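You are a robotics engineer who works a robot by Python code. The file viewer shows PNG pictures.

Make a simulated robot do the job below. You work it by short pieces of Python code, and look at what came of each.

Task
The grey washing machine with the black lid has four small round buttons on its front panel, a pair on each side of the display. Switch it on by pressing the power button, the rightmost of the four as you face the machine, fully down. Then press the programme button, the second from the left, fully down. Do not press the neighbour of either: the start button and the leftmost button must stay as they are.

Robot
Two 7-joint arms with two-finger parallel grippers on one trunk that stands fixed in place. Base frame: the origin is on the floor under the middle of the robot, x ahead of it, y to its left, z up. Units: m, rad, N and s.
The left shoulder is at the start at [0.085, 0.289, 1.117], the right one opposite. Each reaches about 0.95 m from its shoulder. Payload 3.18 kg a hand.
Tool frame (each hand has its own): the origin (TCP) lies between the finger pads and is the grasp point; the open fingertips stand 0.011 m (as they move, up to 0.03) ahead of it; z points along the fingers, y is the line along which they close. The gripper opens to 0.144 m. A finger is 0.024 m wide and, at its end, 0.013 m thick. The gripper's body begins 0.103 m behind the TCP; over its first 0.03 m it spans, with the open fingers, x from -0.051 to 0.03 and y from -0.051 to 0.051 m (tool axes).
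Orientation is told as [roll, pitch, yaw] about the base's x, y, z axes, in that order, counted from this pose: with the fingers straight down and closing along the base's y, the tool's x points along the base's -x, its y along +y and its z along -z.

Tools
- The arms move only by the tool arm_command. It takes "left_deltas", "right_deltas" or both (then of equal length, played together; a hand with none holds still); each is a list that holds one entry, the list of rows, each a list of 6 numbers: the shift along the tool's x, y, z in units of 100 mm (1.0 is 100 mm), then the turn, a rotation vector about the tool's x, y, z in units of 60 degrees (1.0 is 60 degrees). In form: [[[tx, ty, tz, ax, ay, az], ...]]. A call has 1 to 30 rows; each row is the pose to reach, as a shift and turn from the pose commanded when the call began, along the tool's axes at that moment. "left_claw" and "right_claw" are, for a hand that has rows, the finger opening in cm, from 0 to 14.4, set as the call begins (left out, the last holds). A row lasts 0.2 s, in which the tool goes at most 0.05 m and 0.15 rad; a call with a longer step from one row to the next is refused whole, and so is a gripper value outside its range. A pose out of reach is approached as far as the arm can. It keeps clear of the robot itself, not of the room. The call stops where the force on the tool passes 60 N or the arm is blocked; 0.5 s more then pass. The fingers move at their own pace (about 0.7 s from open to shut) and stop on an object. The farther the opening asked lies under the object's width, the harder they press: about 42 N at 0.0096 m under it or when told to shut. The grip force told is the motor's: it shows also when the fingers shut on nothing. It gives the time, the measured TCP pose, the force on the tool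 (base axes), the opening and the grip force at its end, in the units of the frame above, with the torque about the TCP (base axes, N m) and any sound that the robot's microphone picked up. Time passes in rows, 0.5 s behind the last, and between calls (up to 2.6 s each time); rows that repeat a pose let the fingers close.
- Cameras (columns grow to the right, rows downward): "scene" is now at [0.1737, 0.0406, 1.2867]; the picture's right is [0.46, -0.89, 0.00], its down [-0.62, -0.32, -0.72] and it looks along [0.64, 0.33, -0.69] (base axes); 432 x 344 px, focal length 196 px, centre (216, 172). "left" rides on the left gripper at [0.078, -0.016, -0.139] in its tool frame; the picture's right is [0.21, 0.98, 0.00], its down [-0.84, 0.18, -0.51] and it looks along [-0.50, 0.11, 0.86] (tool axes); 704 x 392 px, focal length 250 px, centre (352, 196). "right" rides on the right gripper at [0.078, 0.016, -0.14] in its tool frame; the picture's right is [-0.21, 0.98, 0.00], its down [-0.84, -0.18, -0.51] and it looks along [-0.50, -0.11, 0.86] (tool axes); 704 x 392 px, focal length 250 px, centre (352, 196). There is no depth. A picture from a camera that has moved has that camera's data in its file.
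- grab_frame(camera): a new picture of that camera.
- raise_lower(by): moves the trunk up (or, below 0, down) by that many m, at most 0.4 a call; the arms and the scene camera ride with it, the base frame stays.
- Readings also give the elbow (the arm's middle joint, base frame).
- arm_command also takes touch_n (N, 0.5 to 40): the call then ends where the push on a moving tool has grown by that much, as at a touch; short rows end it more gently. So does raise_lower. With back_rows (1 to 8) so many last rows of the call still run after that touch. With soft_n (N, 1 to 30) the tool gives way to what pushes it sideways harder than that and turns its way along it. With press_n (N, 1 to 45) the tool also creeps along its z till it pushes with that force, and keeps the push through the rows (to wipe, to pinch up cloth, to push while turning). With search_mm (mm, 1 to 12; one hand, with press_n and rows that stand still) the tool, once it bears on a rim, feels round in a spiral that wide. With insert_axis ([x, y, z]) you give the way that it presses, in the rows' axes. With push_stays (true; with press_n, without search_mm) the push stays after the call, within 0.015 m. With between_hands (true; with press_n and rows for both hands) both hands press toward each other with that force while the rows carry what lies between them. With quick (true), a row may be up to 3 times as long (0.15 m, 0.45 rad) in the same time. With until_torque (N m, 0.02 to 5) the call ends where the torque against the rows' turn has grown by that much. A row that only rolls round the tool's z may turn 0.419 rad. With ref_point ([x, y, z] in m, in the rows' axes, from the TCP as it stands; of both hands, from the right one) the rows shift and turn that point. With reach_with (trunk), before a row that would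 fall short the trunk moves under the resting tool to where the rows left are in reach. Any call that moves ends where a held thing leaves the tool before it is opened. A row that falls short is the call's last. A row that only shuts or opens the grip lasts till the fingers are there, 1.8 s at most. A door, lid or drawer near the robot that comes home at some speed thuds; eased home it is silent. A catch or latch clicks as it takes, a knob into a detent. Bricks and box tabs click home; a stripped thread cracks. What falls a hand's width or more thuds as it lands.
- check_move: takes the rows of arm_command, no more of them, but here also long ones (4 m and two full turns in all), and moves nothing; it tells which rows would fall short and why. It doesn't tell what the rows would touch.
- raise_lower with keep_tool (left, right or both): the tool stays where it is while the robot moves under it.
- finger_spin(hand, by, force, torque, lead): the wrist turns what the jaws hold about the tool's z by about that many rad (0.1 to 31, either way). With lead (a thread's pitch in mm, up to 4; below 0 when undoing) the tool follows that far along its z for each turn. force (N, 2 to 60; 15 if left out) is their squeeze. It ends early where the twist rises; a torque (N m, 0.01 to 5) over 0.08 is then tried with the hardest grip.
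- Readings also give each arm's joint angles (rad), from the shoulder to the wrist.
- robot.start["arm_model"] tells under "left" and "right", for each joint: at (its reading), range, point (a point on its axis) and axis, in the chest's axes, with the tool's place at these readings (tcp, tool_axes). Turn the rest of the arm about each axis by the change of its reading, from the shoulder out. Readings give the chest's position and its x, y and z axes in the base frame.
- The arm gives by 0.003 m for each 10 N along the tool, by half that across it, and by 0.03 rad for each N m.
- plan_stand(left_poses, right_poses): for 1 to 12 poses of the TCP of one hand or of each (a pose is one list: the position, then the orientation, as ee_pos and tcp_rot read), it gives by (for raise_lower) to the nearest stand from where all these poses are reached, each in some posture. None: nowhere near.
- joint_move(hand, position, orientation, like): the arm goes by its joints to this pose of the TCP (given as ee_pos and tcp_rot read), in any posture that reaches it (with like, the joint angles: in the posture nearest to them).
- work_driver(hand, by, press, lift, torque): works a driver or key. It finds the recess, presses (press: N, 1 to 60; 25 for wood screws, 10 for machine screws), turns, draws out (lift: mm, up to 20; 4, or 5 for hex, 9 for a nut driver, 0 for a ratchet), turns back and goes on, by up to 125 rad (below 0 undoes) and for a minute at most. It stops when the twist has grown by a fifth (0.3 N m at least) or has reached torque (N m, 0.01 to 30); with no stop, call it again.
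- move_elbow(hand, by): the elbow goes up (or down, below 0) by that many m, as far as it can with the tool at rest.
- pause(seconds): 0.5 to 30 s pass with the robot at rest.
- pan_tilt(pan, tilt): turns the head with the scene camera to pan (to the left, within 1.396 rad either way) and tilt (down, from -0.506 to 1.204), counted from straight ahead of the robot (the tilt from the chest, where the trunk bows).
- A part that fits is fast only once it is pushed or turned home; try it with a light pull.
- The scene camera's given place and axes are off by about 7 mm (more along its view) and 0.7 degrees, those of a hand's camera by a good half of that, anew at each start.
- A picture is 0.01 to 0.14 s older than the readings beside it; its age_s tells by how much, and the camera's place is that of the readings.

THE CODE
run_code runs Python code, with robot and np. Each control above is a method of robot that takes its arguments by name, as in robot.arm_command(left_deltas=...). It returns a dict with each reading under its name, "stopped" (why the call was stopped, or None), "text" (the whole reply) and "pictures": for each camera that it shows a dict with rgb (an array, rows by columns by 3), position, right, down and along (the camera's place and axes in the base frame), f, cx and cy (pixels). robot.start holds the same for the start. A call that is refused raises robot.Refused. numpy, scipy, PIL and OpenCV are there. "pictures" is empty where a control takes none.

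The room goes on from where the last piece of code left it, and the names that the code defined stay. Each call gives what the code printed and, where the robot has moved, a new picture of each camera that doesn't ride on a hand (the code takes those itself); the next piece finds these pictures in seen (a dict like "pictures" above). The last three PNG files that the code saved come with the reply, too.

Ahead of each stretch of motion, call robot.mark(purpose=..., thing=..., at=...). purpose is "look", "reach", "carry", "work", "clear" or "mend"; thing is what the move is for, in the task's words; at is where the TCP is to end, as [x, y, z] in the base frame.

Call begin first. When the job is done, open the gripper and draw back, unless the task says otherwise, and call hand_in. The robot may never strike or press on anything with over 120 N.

Request:
begin()

```text
The code runs in /workdir/runs/start0.
clock: 0.0
left_ee_pos: [0.5308, 0.4299, 1.0498]
left_tcp_rot: [0.0, 0.0, 0.0]
left_ft_force: [-0.1, -0.1, 1.0]
left_wrist_torque: [-0.02, 0.01, 0.0]
left_width: 0.1438
left_grip_force: 0.1
left_joint angles: [2.065, 1.108, -1.484, 1.728, 2.747, -2.473, 1.628]
left_elbow: [0.2663, 0.598, 1.1807]
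right_ee_pos: [0.4134, -0.0693, 1.1229]
right_tcp_rot: [0.001, 0.001, -0.002]
right_ft_force: [-1.0, -0.3, 0.1]
right_wrist_torque: [0.01, -0.01, 0.0]
right_width: 0.1435
right_grip_force: 0.0
right_joint angles: [2.304, 0.389, -1.457, 1.854, -1.703, 2.128, -2.332]
right_elbow: [0.3775, -0.3991, 1.3055]
trunk travel left (down, up): [-0.2, 0.169]
chest position: [0.0661, -0.0, 1.1214]
chest axes: [[0.9856, -0.0004, -0.1691], [0.0004, 1.0, 0.0], [0.1691, -0.0001, 0.9856]]
head pan, tilt: [0.48, 0.766]
at 0 s; pictures: scene
```

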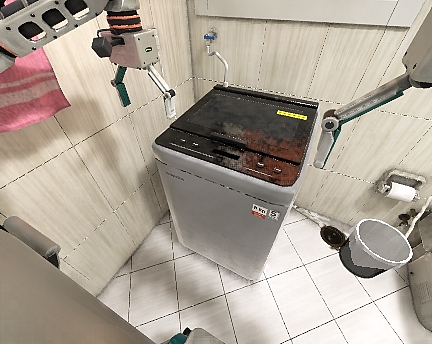

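```python
from PIL import Image
import cv2
print(robot.start.keys())
def save(p,name,scale=1,crop=None):
    im=Image.fromarray(np.asarray(p['rgb']).astype(np.uint8))
    if crop: im=im.crop(crop)
    if scale!=1: im=im.resize((int(im.width*scale),int(im.height*scale)),Image.BICUBIC)
    im.save(name)
P={}
for c in ['scene','left','right']:
    r=robot.grab_frame(camera=c)
    P[c]=r['pictures'][c]
    print(c,{k:v for k,v in P[c].items() if k!='rgb'})
save(P['scene'],'s.png',6,(140,70,330,210))
save(P['left'],'l.png',2)
save(P['right'],'r.png',2)
print(robot.start['arm_model'])
```

```text
dict_keys(['stopped', 'text', 'clock', 'left_ee_pos', 'left_tcp_rot', 'left_ft_force', 'left_wrist_torque', 'left_width', 'left_grip_force', 'left_joint angles', 'left_elbow', 'right_ee_pos', 'right_tcp_rot', 'right_ft_force', 'right_wrist_torque', 'right_width', 'right_grip_force', 'right_joint angles', 'right_elbow', 'trunk travel left (down, up)', 'chest position', 'chest axes', 'head pan, tilt', 'pictures', 'arm_model'])
scene {'position': array([0.1737, 0.0406, 1.2867]), 'right': array([ 0.4607, -0.8875,  0.    ]), 'down': array([-0.6156, -0.3196, -0.7204]), 'along': array([ 0.6394,  0.3319, -0.6936]), 'f': 195.8, 'cx': 216.0, 'cy': 172.0, 'age_s': 0.041}
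left {'position': array([0.4536, 0.4151, 1.1878]), 'right': array([-2.086e-01,  9.780e-01, -8.000e-04]), 'down': array([0.8425, 0.1801, 0.5077]), 'along': array([ 0.4966,  0.1053, -0.8616]), 'f': 249.7, 'cx': 352.0, 'cy': 196.0, 'age_s': 0.04}
right {'position': array([ 0.3355, -0.0525,  1.2621]), 'right': array([2.099e-01, 9.777e-01, 4.000e-04]), 'down': array([ 0.8433, -0.1812,  0.506 ]), 'along': array([ 0.4949, -0.1059, -0.8625]), 'f': 249.7, 'cx': 352.0, 'cy': 196.0, 'age_s': 0.032}
{'left': {'at': [2.06507, 1.10846, -1.48423, 1.72857, 2.74662, -2.47348, 1.62804], 'range': [[-1.15192, 2.96706], [-0.40143, 2.56563], [-2.56563, 2.56563], [0.03491, 2.51327], [-2.86234, 2.86234], [-2.86234, 2.86234], [-3.00197, 3.00197]], 'point': [[0.02, 0.2156, 0.0], [0.02, 0.2886, 0.0], [0.0629, 0.3863, 0.0231], [0.1862, 0.6005, 0.0926], [0.2743, 0.5636, 0.151], [0.4281, 0.4313, 0.256], [0.4375, 0.4312, 0.2018]], 'axis': [[0.0, -1.0, 0.0], [-0.4744, 0.0, 0.8803], [-0.3926, -0.895, -0.2116], [0.5407, -0.0386, -0.8403], [-0.673, 0.5794, -0.4596], [-0.9369, 0.0494, 0.346], [-0.1699, 0.0003, 0.9855]], 'slides': [False, False, False, False, False, False, False], 'tcp': [0.4708, 0.4312, 0.0087], 'tool_axes': [[-0.9855, -0.0003, -0.1699], [-0.0002, 1.0, -0.0004], [0.1699, -0.0003, -0.9855]]}, 'right': {'at': [2.30453, 0.38868, -1.45787, 1.85424, -1.70344, 2.12738, -2.33211], 'range': [[-1.15192, 2.96706], [-0.40143, 2.56563], [-2.56563, 2.56563], [0.03491, 2.51327], [-2.86234, 2.86234], [-2.86234, 2.86234], [-3.00197, 3.00197]], 'point': [[0.02, -0.2156, 0.0], [0.02, -0.2886, 0.0], [0.0951, -0.33, 0.0677], [0.2766, -0.3978, 0.2361], [0.2994, -0.2948, 0.2736], [0.3003, -0.0689, 0.3077], [0.3095, -0.0689, 0.2535]], 'axis': [[0.0, -1.0, 0.0], [0.6696, 0.0, -0.7427], [0.6873, -0.379, 0.6197], [-0.6971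, -0.1043, 0.7094], [0.0039, 0.9888, 0.1493], [-0.5336, 0.5982, -0.5978], [0.1677, 0.0005, -0.9858]], 'slides': [False, False, False, False, False, False, False], 'tcp': [0.3424, -0.0688, 0.0603], 'tool_axes': [[-0.9858, 0.0008, -0.1677], [0.0007, 1.0, 0.0007], [0.1677, 0.0005, -0.9858]]}}
at 0 s; pictures: s.png, l.png, r.png
```

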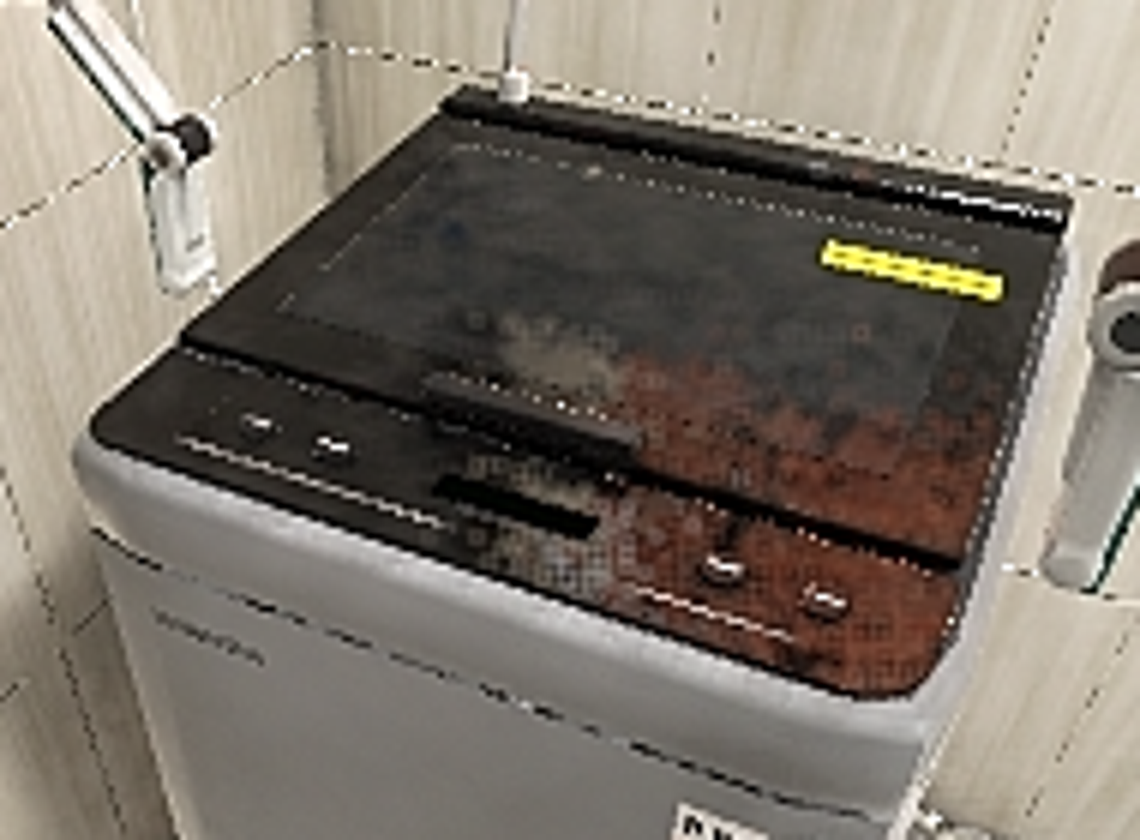

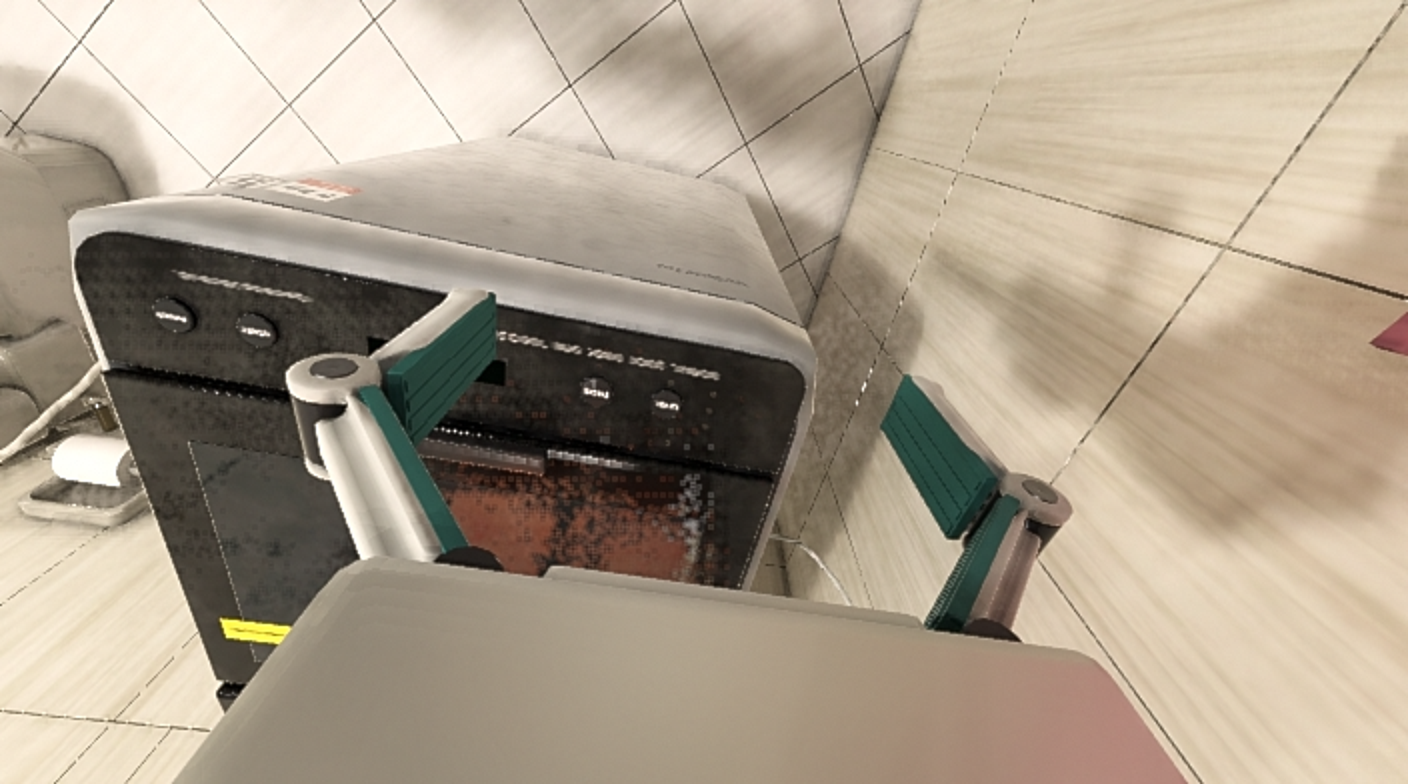

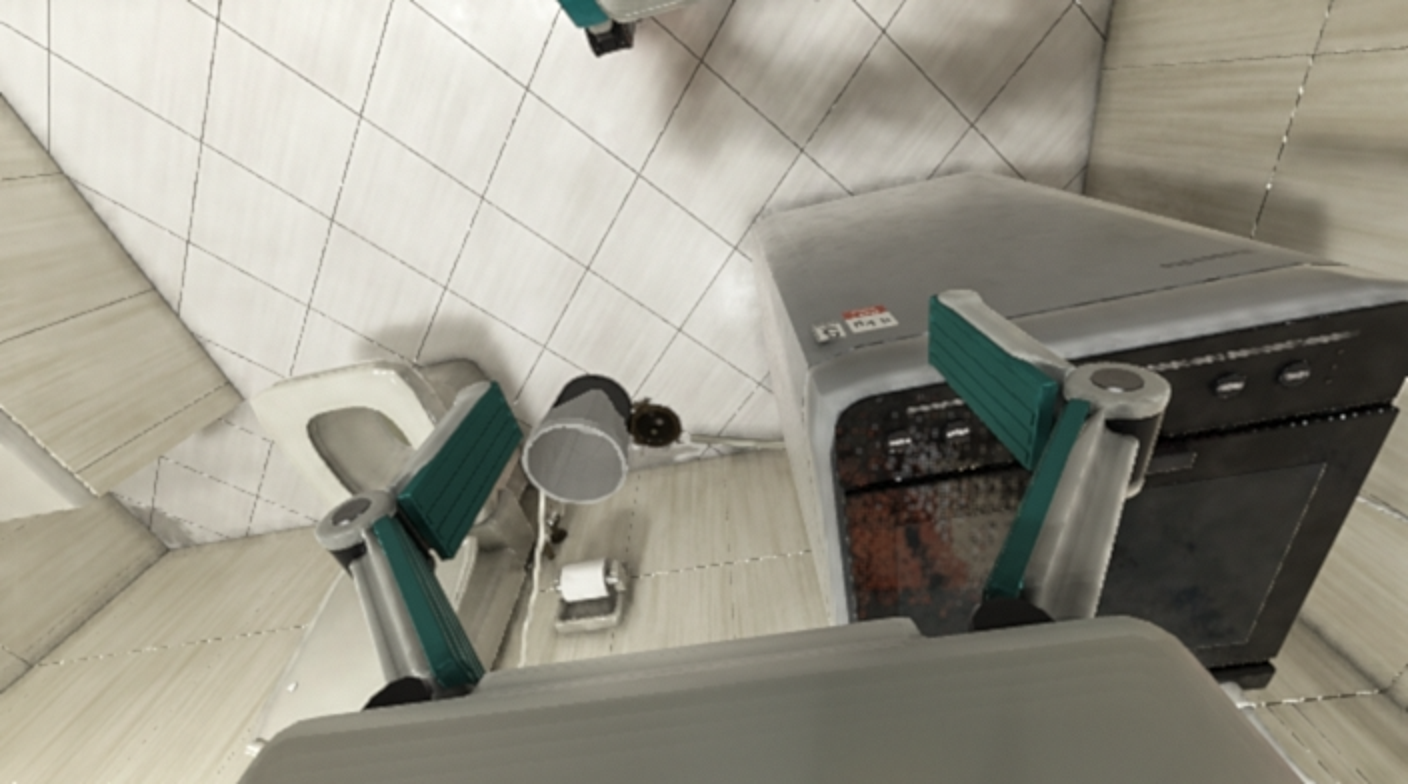

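```python
def ray(p,u,v):
    d=p['along']+p['right']*(u-p['cx'])/p['f']+p['down']*(v-p['cy'])/p['f']
    return np.array(p['position']),d/np.linalg.norm(d)
def proj(p,X):
    d=np.array(X)-p['position']; z=d@p['along']
    return np.array([p['cx']+p['f']*(d@p['right'])/z,p['cy']+p['f']*(d@p['down'])/z])
def tri(rs):
    A=np.zeros((3,3));b=np.zeros(3)
    for o,d in rs:
        M=np.eye(3)-np.outer(d,d);A+=M;b+=M@o
    X=np.linalg.solve(A,b)
    return X,[float(np.linalg.norm(np.cross(X-o,d))) for o,d in rs]
obs={'power':((173,315),(901,441),(826,601)),'start':((256,330),(958,431),(722,568)),'prog':((596,390),(1229,384),(333,445)),'left':((666,404),(1294,373),(259,423))}
B={}
for k,(l,r,s) in obs.items():
    rs=[ray(P['left'],l[0]/2,l[1]/2),ray(P['right'],r[0]/2,r[1]/2),ray(P['scene'],140+s[0]/6,70+s[1]/6)]
    X,e=tri(rs);B[k]=X
    print(k,X.round(4),np.round(e,4),tri(rs[:2])[0].round(4))
save(P['left'],'l.png',8,(30,110,190,200))
save(P['left'],'l2.png',8,(240,150,400,240))
save(P['right'],'r.png',5,(400,150,700,260))
```

```text
power [0.6618 0.0764 0.8599] [0.0025 0.0008 0.0024] [0.6612 0.0773 0.8592]
start [0.6611 0.1319 0.8605] [0.0021 0.0004 0.0019] [0.6608 0.132  0.8593]
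prog [0.658  0.3748 0.8626] [0.0014 0.0021 0.0025] [0.6588 0.3744 0.8601]
left [0.6583 0.429  0.8623] [0.0005 0.0016 0.0019] [0.6591 0.4286 0.8605]
at 0 s; pictures: l.png, l2.png, r.png
```

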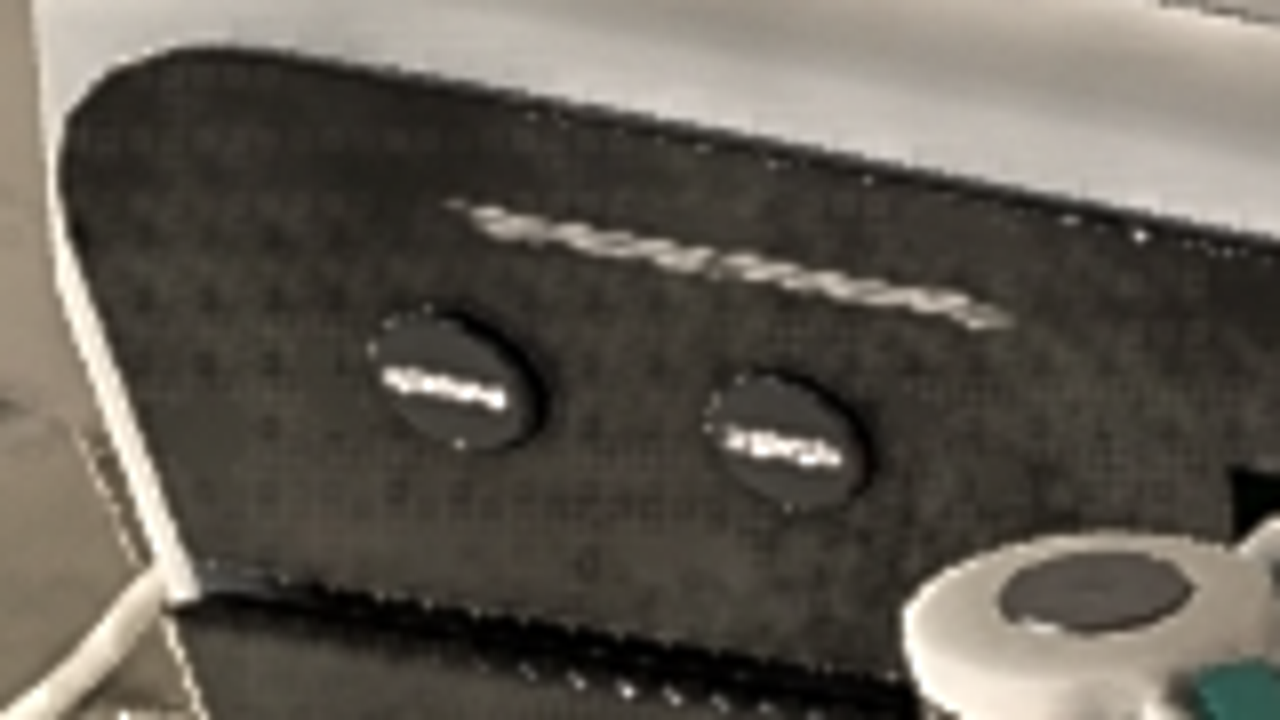

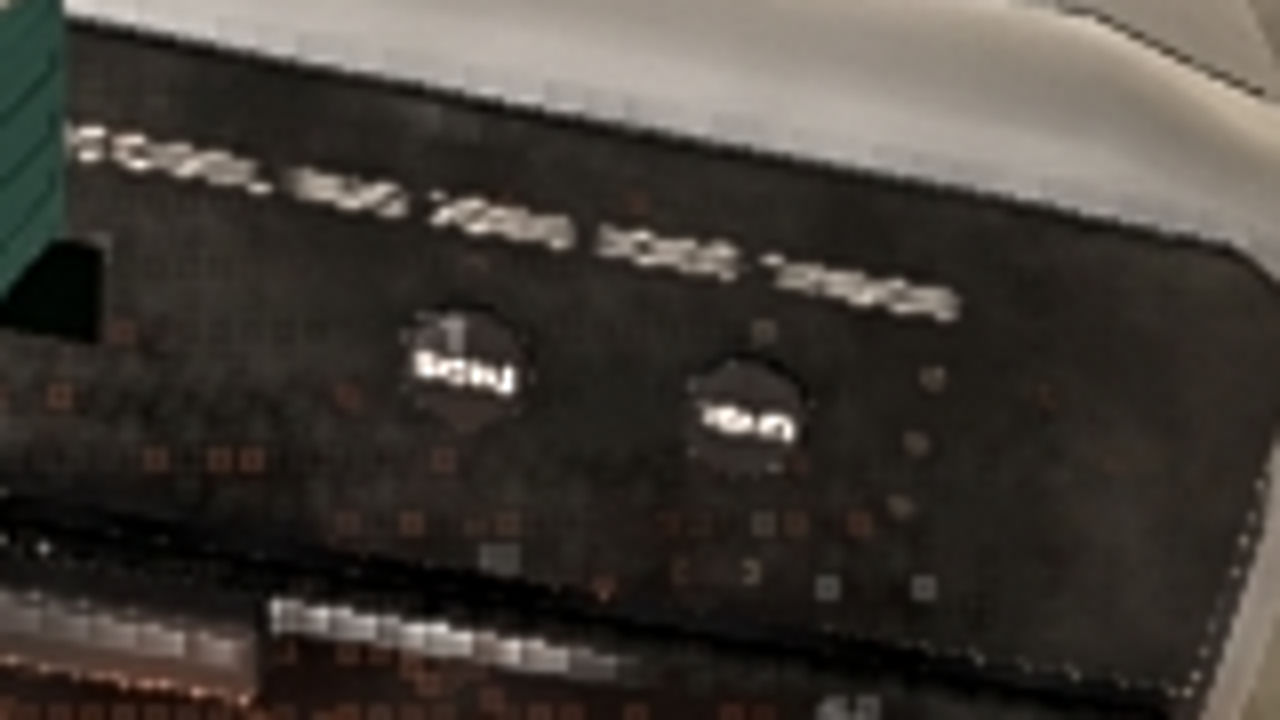

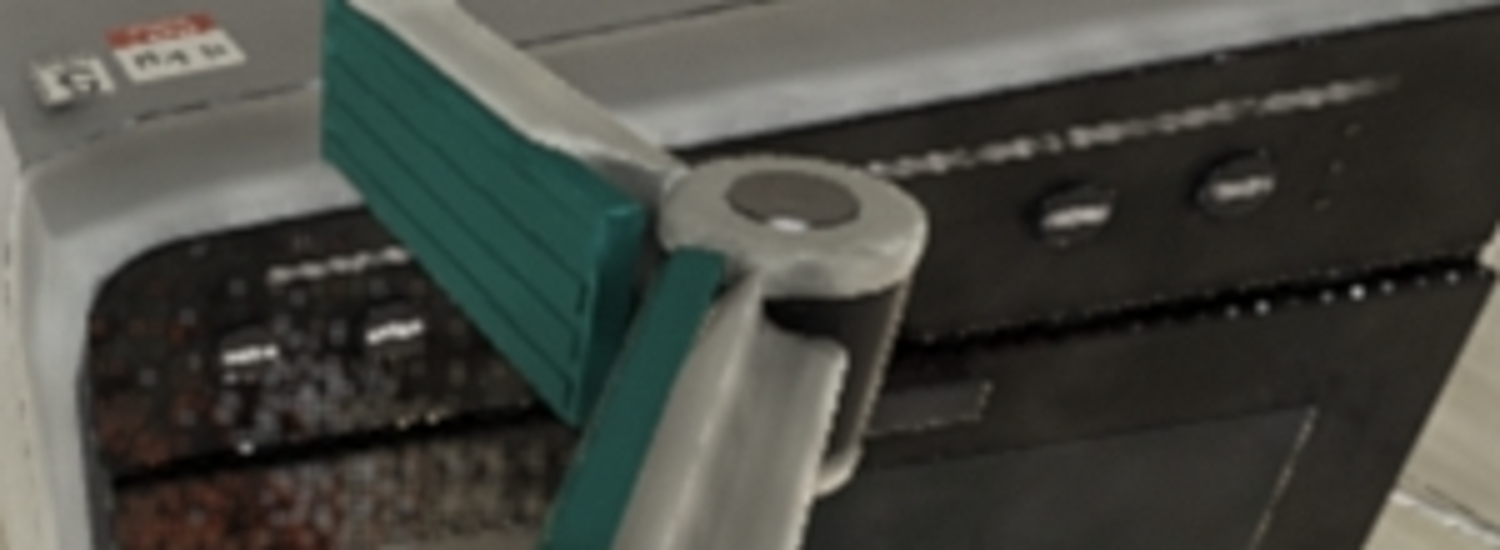

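```python
L,Rr,S=P['left'],P['right'],P['scene']
pts={'rearR':[ray(L,30+185/8,110+600/8),ray(Rr,400+113/5,150+485/5),ray(S,140+958/6,70+570/6)],
'rearL':[ray(L,240+1195/8,150+692/8),ray(Rr,400+1480/5,150+258/5),ray(S,140+181/6,70+347/6)],
'textR':[ray(L,30+465/8,110+212/8),ray(Rr,400+272/5,150+275/5),ray(S,140+790/6,70+637/6)],
'textL':[ray(L,240+960/8,150+305/8),ray(Rr,400+1390/5,150+84/5),ray(S,140+180/6,70+440/6)],
'led1':[ray(L,240+932/8,150+377/8),ray(Rr,400+1353/5,150+130/5)],
'led3':[ray(L,240+902/8,150+506/8),ray(Rr,400+1321/5,150+205/5)],
'power':[ray(L,30+445/8,110+385/8),ray(Rr,400+250/5,150+354/5)],
'start':[ray(L,30+782/8,110+443/8),ray(Rr,400+395/5,150+331/5)],
'prog':[ray(L,240+466/8,150+370/8),ray(Rr,400+1077/5,150+214/5)],
'left':[ray(L,240+747/8,150+418/8),ray(Rr,400+1241/5,150+187/5)],
'yellow':[ray(L,221/2,628/2),ray(S,140+1000/6,70+288/6)],
}
for k,v in pts.items():
    X,e=tri(v);print(k,X.round(4),np.round(e,4),tri(v[:2])[0].round(4))
from scipy.spatial.transform import Rotation as Rot
R0=np.diag([-1.,1,-1])
def Rm(rpy): return Rot.from_euler('xyz',rpy).as_matrix()@R0
print(robot.plan_stand(left_poses=[[0.658,0.375,0.88,0,0,0]],right_poses=[[0.661,0.077,0.88,0,0,0]]))
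```

```text
rearR [0.717  0.0179 0.8626] [0.0018 0.0007 0.0011] [0.7169 0.0179 0.8619]
rearL [0.7135 0.5341 0.8577] [0.004  0.0029 0.0011] [0.7137 0.5347 0.8566]
textR [0.6295 0.0857 0.857 ] [0.002  0.0006 0.0025] [0.6289 0.0863 0.8559]
textL [0.625  0.4645 0.8619] [0.001  0.0014 0.0022] [0.6254 0.4635 0.8631]
led1 [0.6441 0.4622 0.8599] [0.0009 0.0009] [0.6441 0.4622 0.8599]
led3 [0.6749 0.4629 0.8602] [0.0014 0.0014] [0.6749 0.4629 0.8602]
power [0.6619 0.0763 0.8594] [0.0011 0.0011] [0.6619 0.0763 0.8594]
start [0.6616 0.1317 0.8599] [0.0015 0.0015] [0.6616 0.1317 0.8599]
prog [0.66   0.3751 0.8614] [0.0007 0.0007] [0.66   0.3751 0.8614]
left [0.6593 0.4291 0.8621] [0.001 0.001] [0.6593 0.4291 0.8621]
yellow [0.9871 0.0482 0.8894] [0.0032 0.0032] [0.9871 0.0482 0.8894]
{'stopped': None, 'text': 'by: -0.2', 'by': -0.2, 'pictures': {}}
at 0 s; pictures: scene
```

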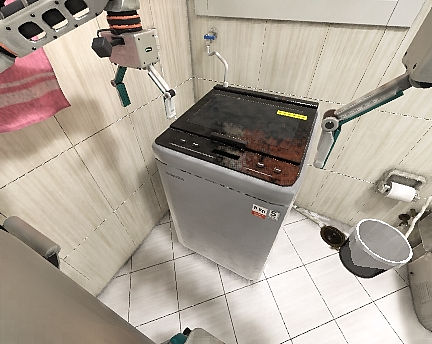

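```python
st=robot.start
def rows_to(p0,R_0,poses):
    out=[]
    for p,R in poses:
        t=R_0.T@(np.array(p)-p0)/0.1
        a=Rot.from_matrix(R_0.T@R).as_rotvec()/np.radians(60)
        out.append([float(x) for x in np.r_[t,a]])
    return out
for hand,tgt in (('right',[0.661,0.077,0.875]),('left',[0.659,0.375,0.875]),('left',[0.661,0.077,0.875]),('right',[0.659,0.375,0.875])):
    p0=np.array(st[hand+'_ee_pos']);R_0=Rm(st[hand+'_tcp_rot'])
    for pitch,yaw in ((0,0),(-0.15,0),(-0.3,0)):
        R=Rm([0,pitch,yaw])
        up=np.array(tgt)+[0,0,0.07]
        rows=rows_to(p0,R_0,[(up,R),(tgt,R)])
        r=robot.check_move(**{hand+'_deltas':[rows]})
        print(hand,tgt,pitch,yaw,R[:,2].round(2),r['text'])
```

```text
right [0.661, 0.077, 0.875] 0 0 [ 0.  0. -1.] every row is in reach
right [0.661, 0.077, 0.875] -0.15 0 [ 0.15  0.   -0.99] every row is in reach
right [0.661, 0.077, 0.875] -0.3 0 [ 0.3   0.   -0.96] every row is in reach
left [0.659, 0.375, 0.875] 0 0 [ 0.  0. -1.] every row is in reach
left [0.659, 0.375, 0.875] -0.15 0 [ 0.15  0.   -0.99] every row is in reach
left [0.659, 0.375, 0.875] -0.3 0 [ 0.3   0.   -0.96] every row is in reach
left [0.661, 0.077, 0.875] 0 0 [ 0.  0. -1.] every row is in reach
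left [0.661, 0.077, 0.875] -0.15 0 [ 0.15  0.   -0.99] every row is in reach
left [0.661, 0.077, 0.875] -0.3 0 [ 0.3   0.   -0.96] every row is in reach
right [0.659, 0.375, 0.875] 0 0 [ 0.  0. -1.] right hand would fall short: row 1, 2 (row 1: the arm would meet the robot's body; short by 0.306 m and 0.0 rad; no clear posture reaches the last pose from here; with reach_with the robot looks for a place from which the rows are in reach)
right [0.659, 0.375, 0.875] -0.15 0 [ 0.15  0.   -0.99] right hand would fall short: row 1, 2 (row 1: the arm would meet the robot's body; short by 0.282 m and 0.087 rad; no clear posture reaches the last pose from here; with reach_with the robot looks for a place from which the rows are in reach)
right [0.659, 0.375, 0.875] -0.3 0 [ 0.3   0.   -0.96] right hand would fall short: row 1, 2 (row 1: the arm would meet the robot's body; short by 0.269 m and 0.157 rad; no clear posture reaches the last pose from here; with reach_with the robot looks for a place from which the rows are in reach)
at 0 s; pictures: scene
```

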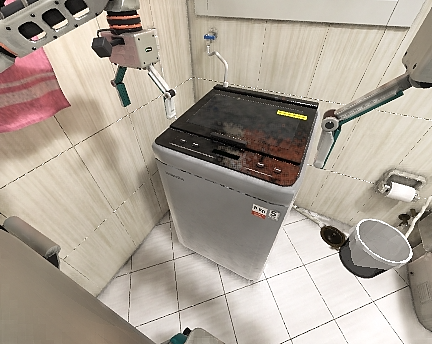

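```python
cmd={h:(np.array(st[h+'_ee_pos']),Rm(st[h+'_tcp_rot'])) for h in ('left','right')}
def path(hand,p1,R1,n,via=None):
    p0,R_0=cmd[hand]
    rv=Rot.from_matrix(R_0.T@R1).as_rotvec()
    poses=[]
    for i in range(1,n+1):
        t=i/n; s=0.5*(0.5-0.5*np.cos(np.pi*t))+0.5*t
        if via is None: p=p0+(np.array(p1)-p0)*s
        else: p=(1-s)**2*p0+2*s*(1-s)*np.array(via)+s*s*np.array(p1)
        poses.append((p,R_0@Rot.from_rotvec(rv*s).as_matrix()))
    return rows_to(p0,R_0,poses)
Rd=Rm([0,0,0])
tgt=np.array([0.6615,0.0765,0.93])
rows=path('right',tgt,Rd,12,via=[0.60,0.04,1.06])
print(robot.check_move(right_deltas=[rows])['text'])
robot.mark(purpose='reach',thing='power button',at=[float(x) for x in tgt])
r=robot.arm_command(right_deltas=[rows],right_claw=0)
cmd['right']=(tgt,Rd)
print(r['text'])
P1={c:robot.grab_frame(camera=c)['pictures'][c] for c in ('left','right','scene')}
save(P1['right'],'r.png',2);save(P1['left'],'l.png',2)
```

```text
every row is in reach
clock: 3.4
left_ee_pos: [0.5308, 0.4299, 1.0499]
left_tcp_rot: [0.0, -0.002, 0.0]
left_ft_force: [-0.8, 0.1, 0.6]
left_wrist_torque: [0.01, -0.02, -0.02]
left_width: 0.1438
left_grip_force: 0.0
left_joint angles: [2.047, 1.107, -1.468, 1.728, 2.745, -2.48, 1.634]
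left_elbow: [0.2652, 0.6012, 1.1795]
right_ee_pos: [0.6602, 0.0757, 0.9293]
right_tcp_rot: [0.005, 0.004, -0.003]
right_ft_force: [-0.7, 1.1, 0.4]
right_wrist_torque: [-0.01, 0.0, 0.0]
right_width: 0.0
right_grip_force: 32.6
right_joint angles: [1.843, -0.253, -1.56, 0.642, -2.161, 2.012, -2.909]
right_elbow: [0.4296, -0.1658, 1.1548]
right joints allow a turn about the tool's z of: [6.109, 0.0]
trunk travel left (down, up): [-0.2, 0.169]
chest position: [0.0644, -0.0003, 1.1215]
chest axes: [[0.9861, 0.0, -0.1662], [0.0, 1.0, 0.0], [0.1662, 0.0, 0.9861]]
head pan, tilt: [0.48, 0.766]
at 3 s; pictures: scene, r.png, l.png
```

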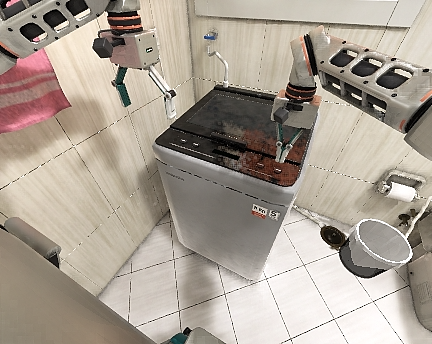

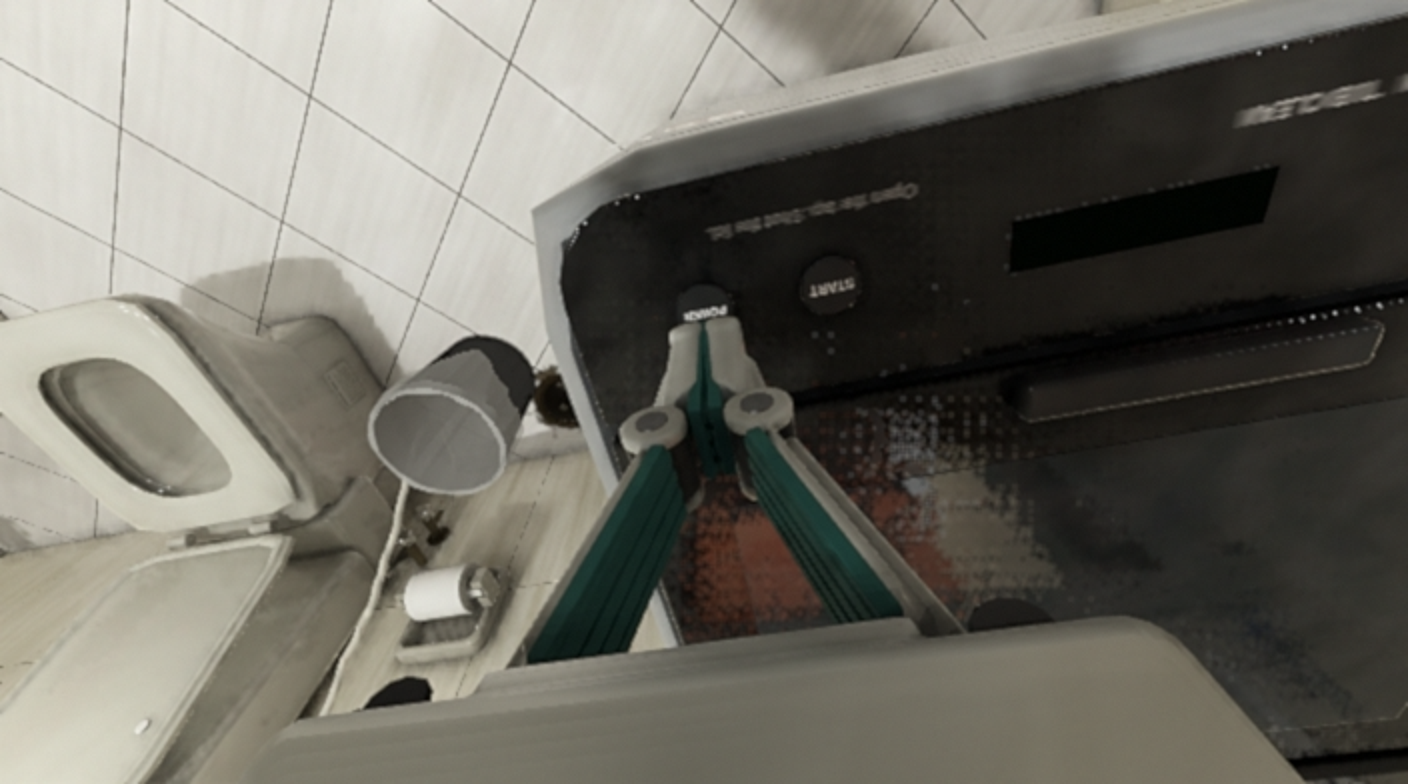

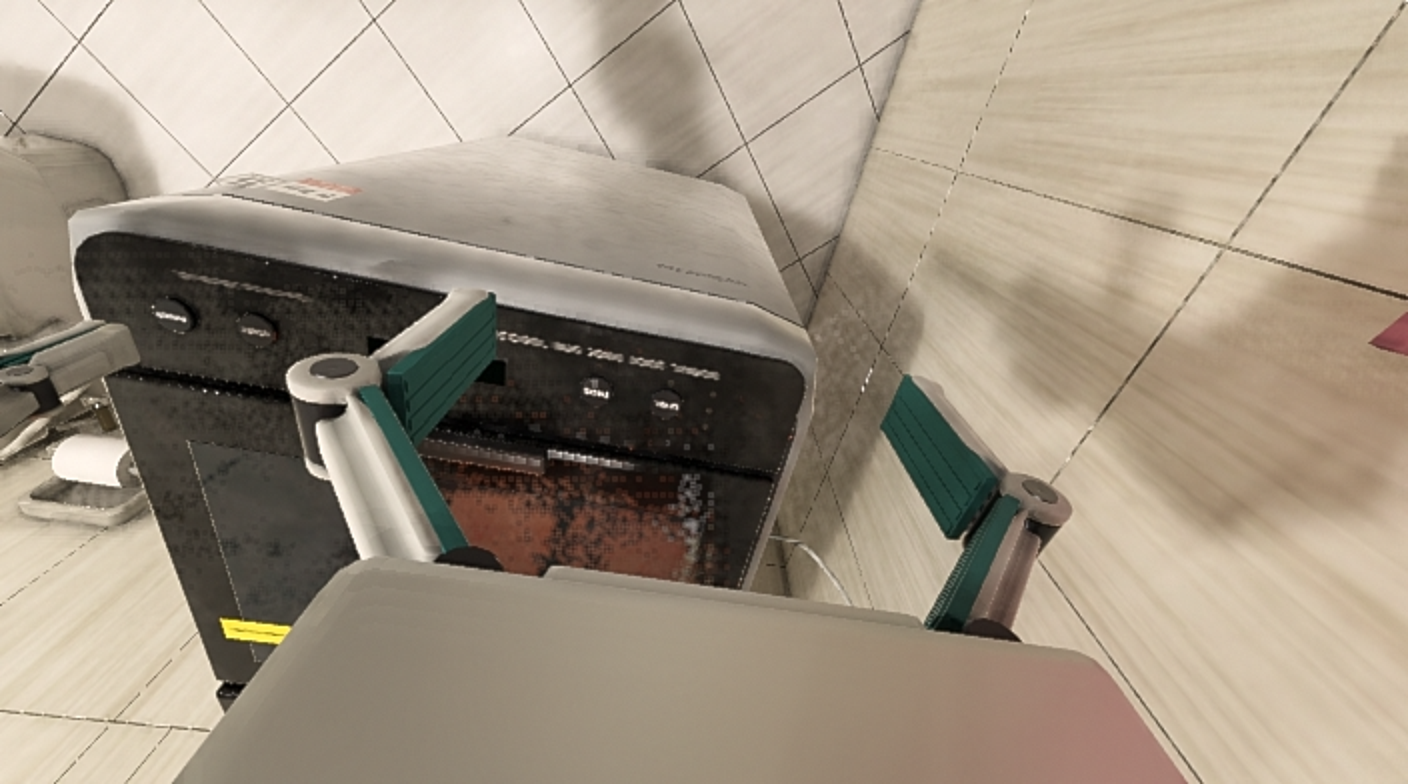

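```python
save(P1['right'],'r.png',9,(310,110,450,210))
save(P1['left'],'l.png',9,(0,125,150,215))
save(P1['scene'],'s.png',14,(245,115,325,185))
print({k:v for k,v in P1['right'].items() if k!='rgb'})
for k in ('power','start'):
    X=tri(pts[k])[0]
    print(k,(proj(P1['right'],X)-[310,110])*9)
tcp=np.array(r['right_ee_pos']);Rt=Rm(r['right_tcp_rot'])
for dz in (0.011,0.02,0.03):
    print(dz,[( (proj(P1['right'],tcp+Rt@[0.012,y,dz])-[310,110])*9).round() for y in (-0.013,0,0.013)],[( (proj(P1['left'],tcp+Rt@[x,0.013,dz])-[0,125])*9).round() for x in (-0.012,0.012)])
p0,R_0=cmd['right']
print(robot.check_move(right_deltas=[rows_to(p0,R_0,[([0.6615,0.0765,z],Rd) for z in (0.9,0.88,0.87,0.86,0.85)])])['text'])
```

```text
{'position': array([0.5825, 0.0921, 1.0707]), 'right': array([0.2098, 0.9777, 0.0033]), 'down': array([ 0.844 , -0.1828,  0.5044]), 'along': array([ 0.4938, -0.103 , -0.8635]), 'f': 249.7, 'cx': 352.0, 'cy': 196.0, 'age_s': 0.025}
power [382.77706254 405.28408062]
start [943.85862878 289.18915352]
0.011 [array([171., 557.]), array([342., 524.]), array([515., 490.])] [array([494., 555.]), array([424., 398.])]
0.02 [array([180., 508.]), array([343., 476.]), array([509., 443.])] [array([561., 524.]), array([495., 370.])]
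0.03 [array([190., 458.]), array([345., 427.]), array([503., 395.])] [array([630., 492.]), array([569., 340.])]
every row is in reach
at 3 s; pictures: scene, r.png, l.png, s.png
```

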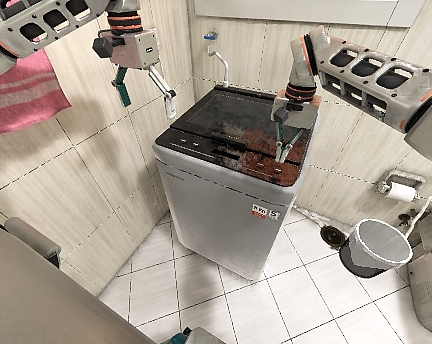

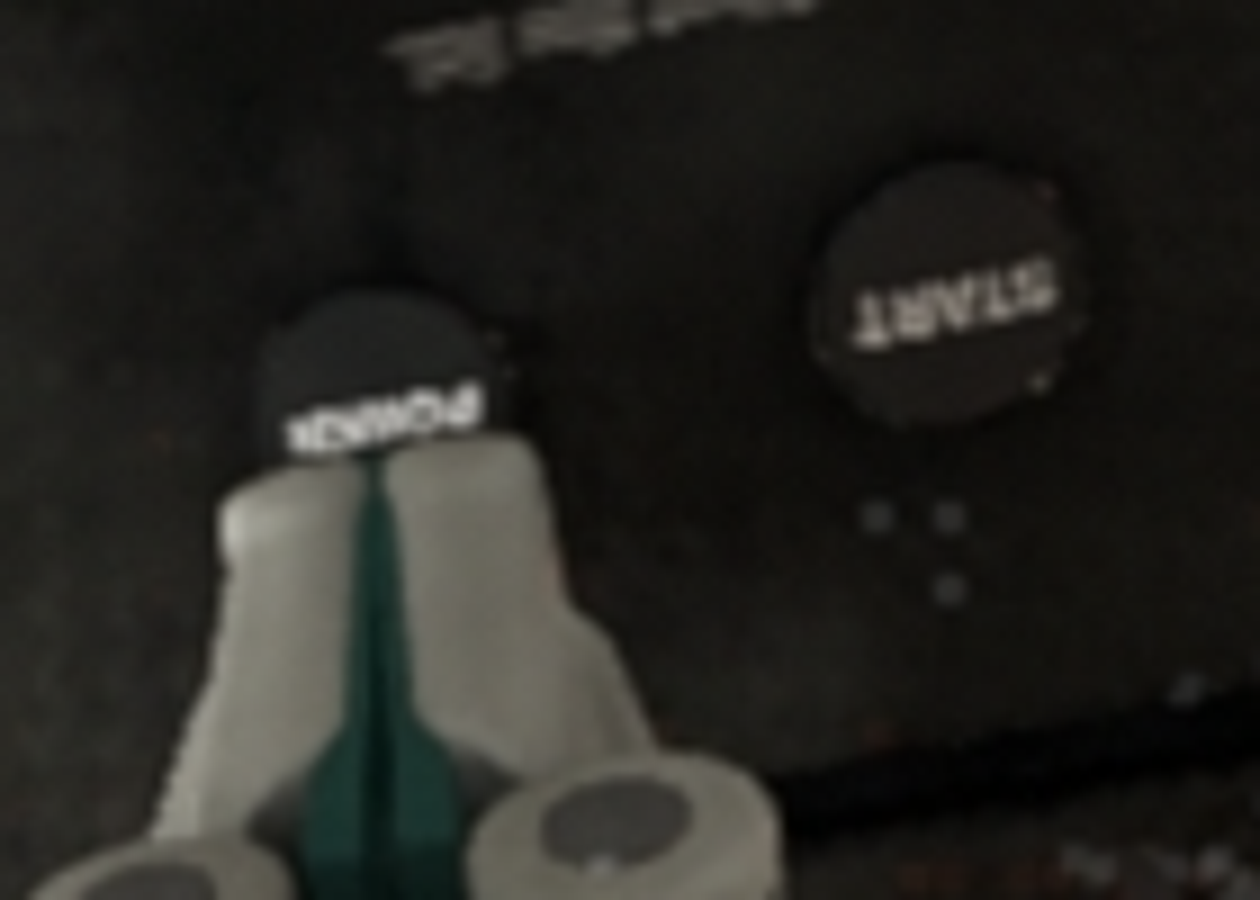

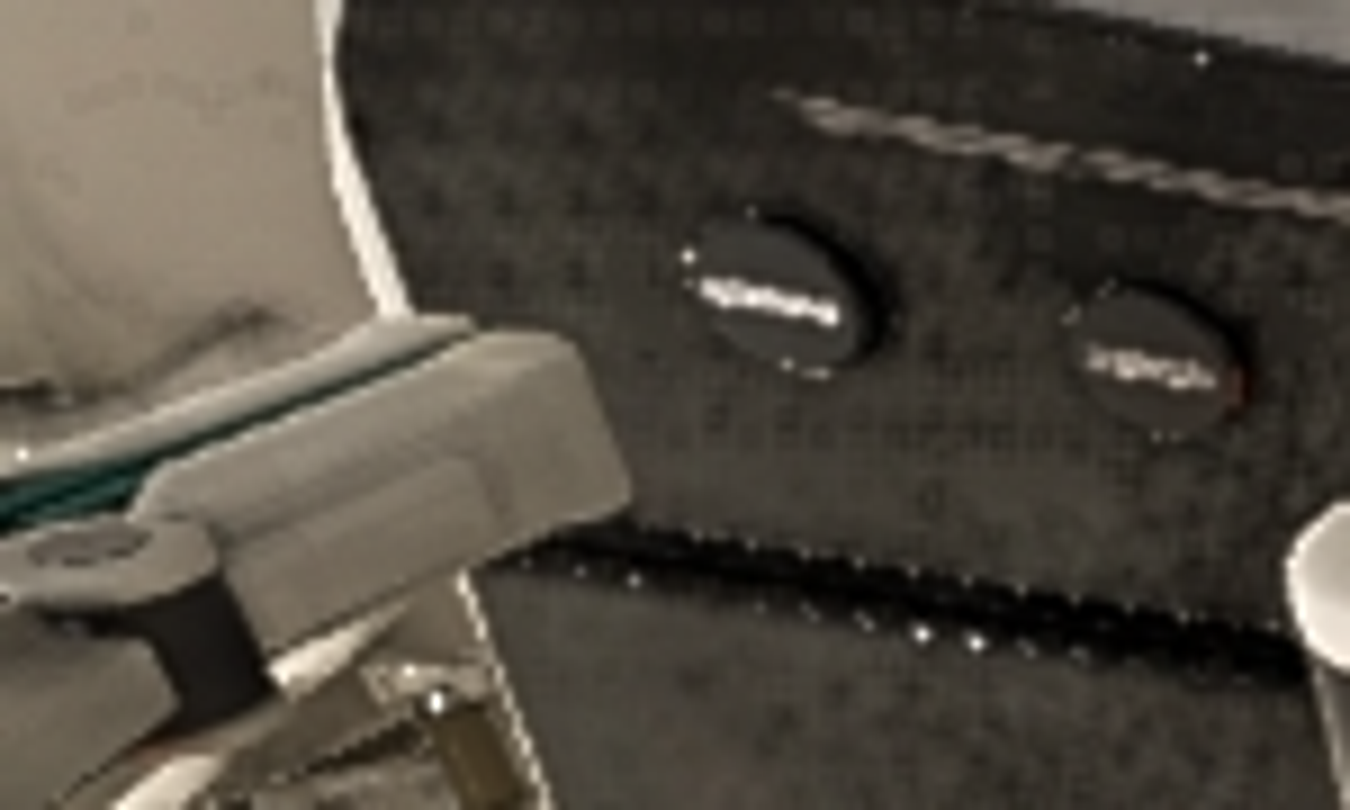

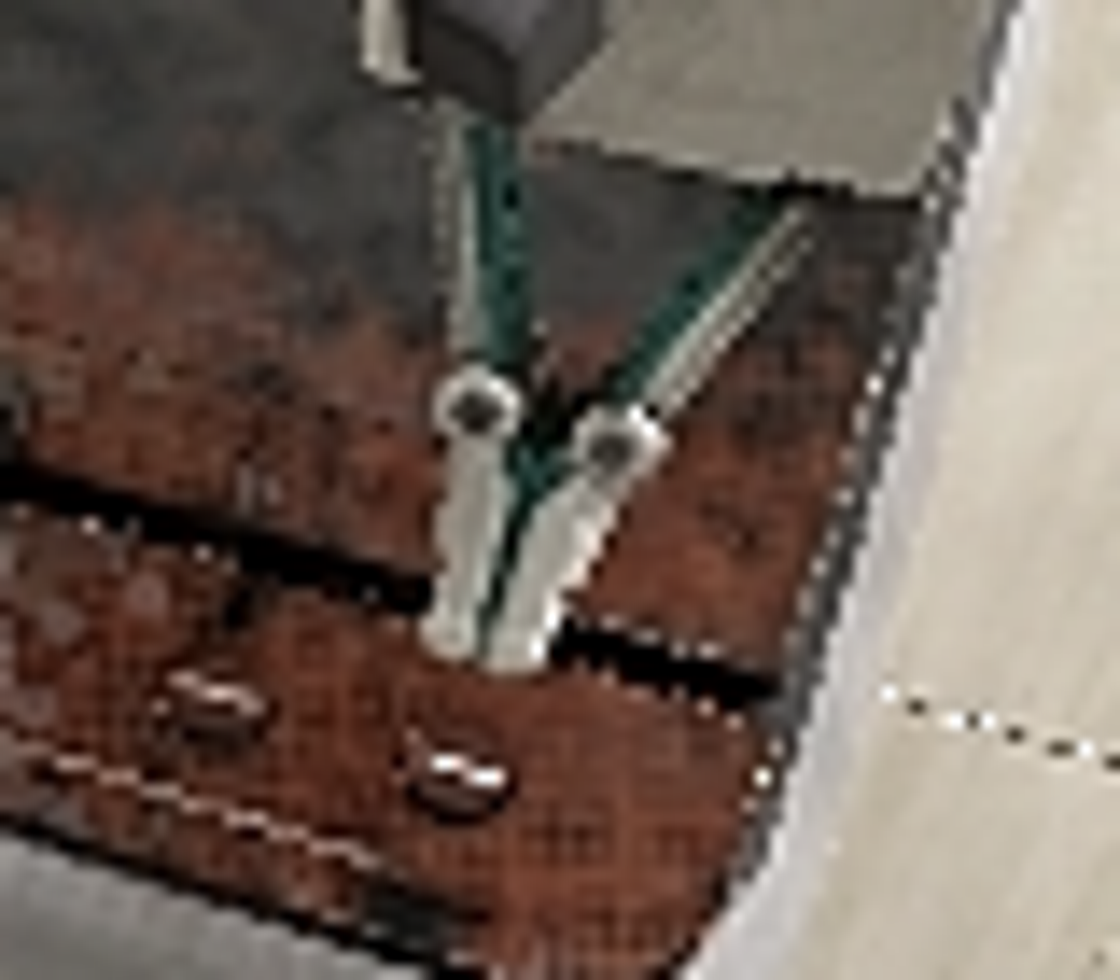

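```python
xy=[0.663,0.0755]
zs=[0.922,0.914,0.906,0.900,0.896]+list(np.arange(0.8945,0.8765,-0.0015))
p0,R_0=cmd['right']
poses=[]
for i,z in enumerate(zs):
    s=min(1,(i+1)/3)
    poses.append((np.r_[p0[:2]+(np.array(xy)-p0[:2])*s,z],Rd))
robot.mark(purpose='work',thing='power button',at=[xy[0],xy[1],0.886])
r=robot.arm_command(right_deltas=[rows_to(p0,R_0,poses)],touch_n=14)
print(r['text'])
P2={c:robot.grab_frame(camera=c)['pictures'][c] for c in ('left','right','scene')}
save(P2['right'],'r.png',2);save(P2['left'],'l.png',6,(0,110,260,220))
```

```text
clock: 7.3
left_ee_pos: [0.5304, 0.4297, 1.05]
left_tcp_rot: [0.0, -0.002, 0.0]
left_ft_force: [-0.4, 0.2, 0.5]
left_wrist_torque: [0.0, -0.02, -0.02]
left_width: 0.1438
left_grip_force: 0.0
left_joint angles: [2.047, 1.107, -1.468, 1.728, 2.747, -2.482, 1.634]
left_elbow: [0.2652, 0.6012, 1.1795]
right_ee_pos: [0.6614, 0.0757, 0.8893]
right_tcp_rot: [0.005, 0.003, -0.003]
right_ft_force: [-0.6, -1.5, 2.6]
right_wrist_torque: [-0.06, 0.04, -0.01]
right_width: 0.0
right_grip_force: 35.0
right_joint angles: [1.777, -0.248, -1.576, 0.653, -2.162, 1.939, -2.868]
right_elbow: [0.4295, -0.1682, 1.1297]
right joints allow a turn about the tool's z of: [5.934, 0.0]
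trunk travel left (down, up): [-0.201, 0.168]
chest position: [0.0641, -0.0004, 1.1212]
chest axes: [[0.986, 0.0, -0.1665], [0.0, 1.0, 0.0001], [0.1665, -0.0001, 0.986]]
head pan, tilt: [0.48, 0.766]
heard: click
stopped in row 15 (right hand): the force on the tool changed by as much as was asked; the commanded pose now lies on the row's line, as far along as the tool got
at 7 s; pictures: scene, r.png, l.png
```

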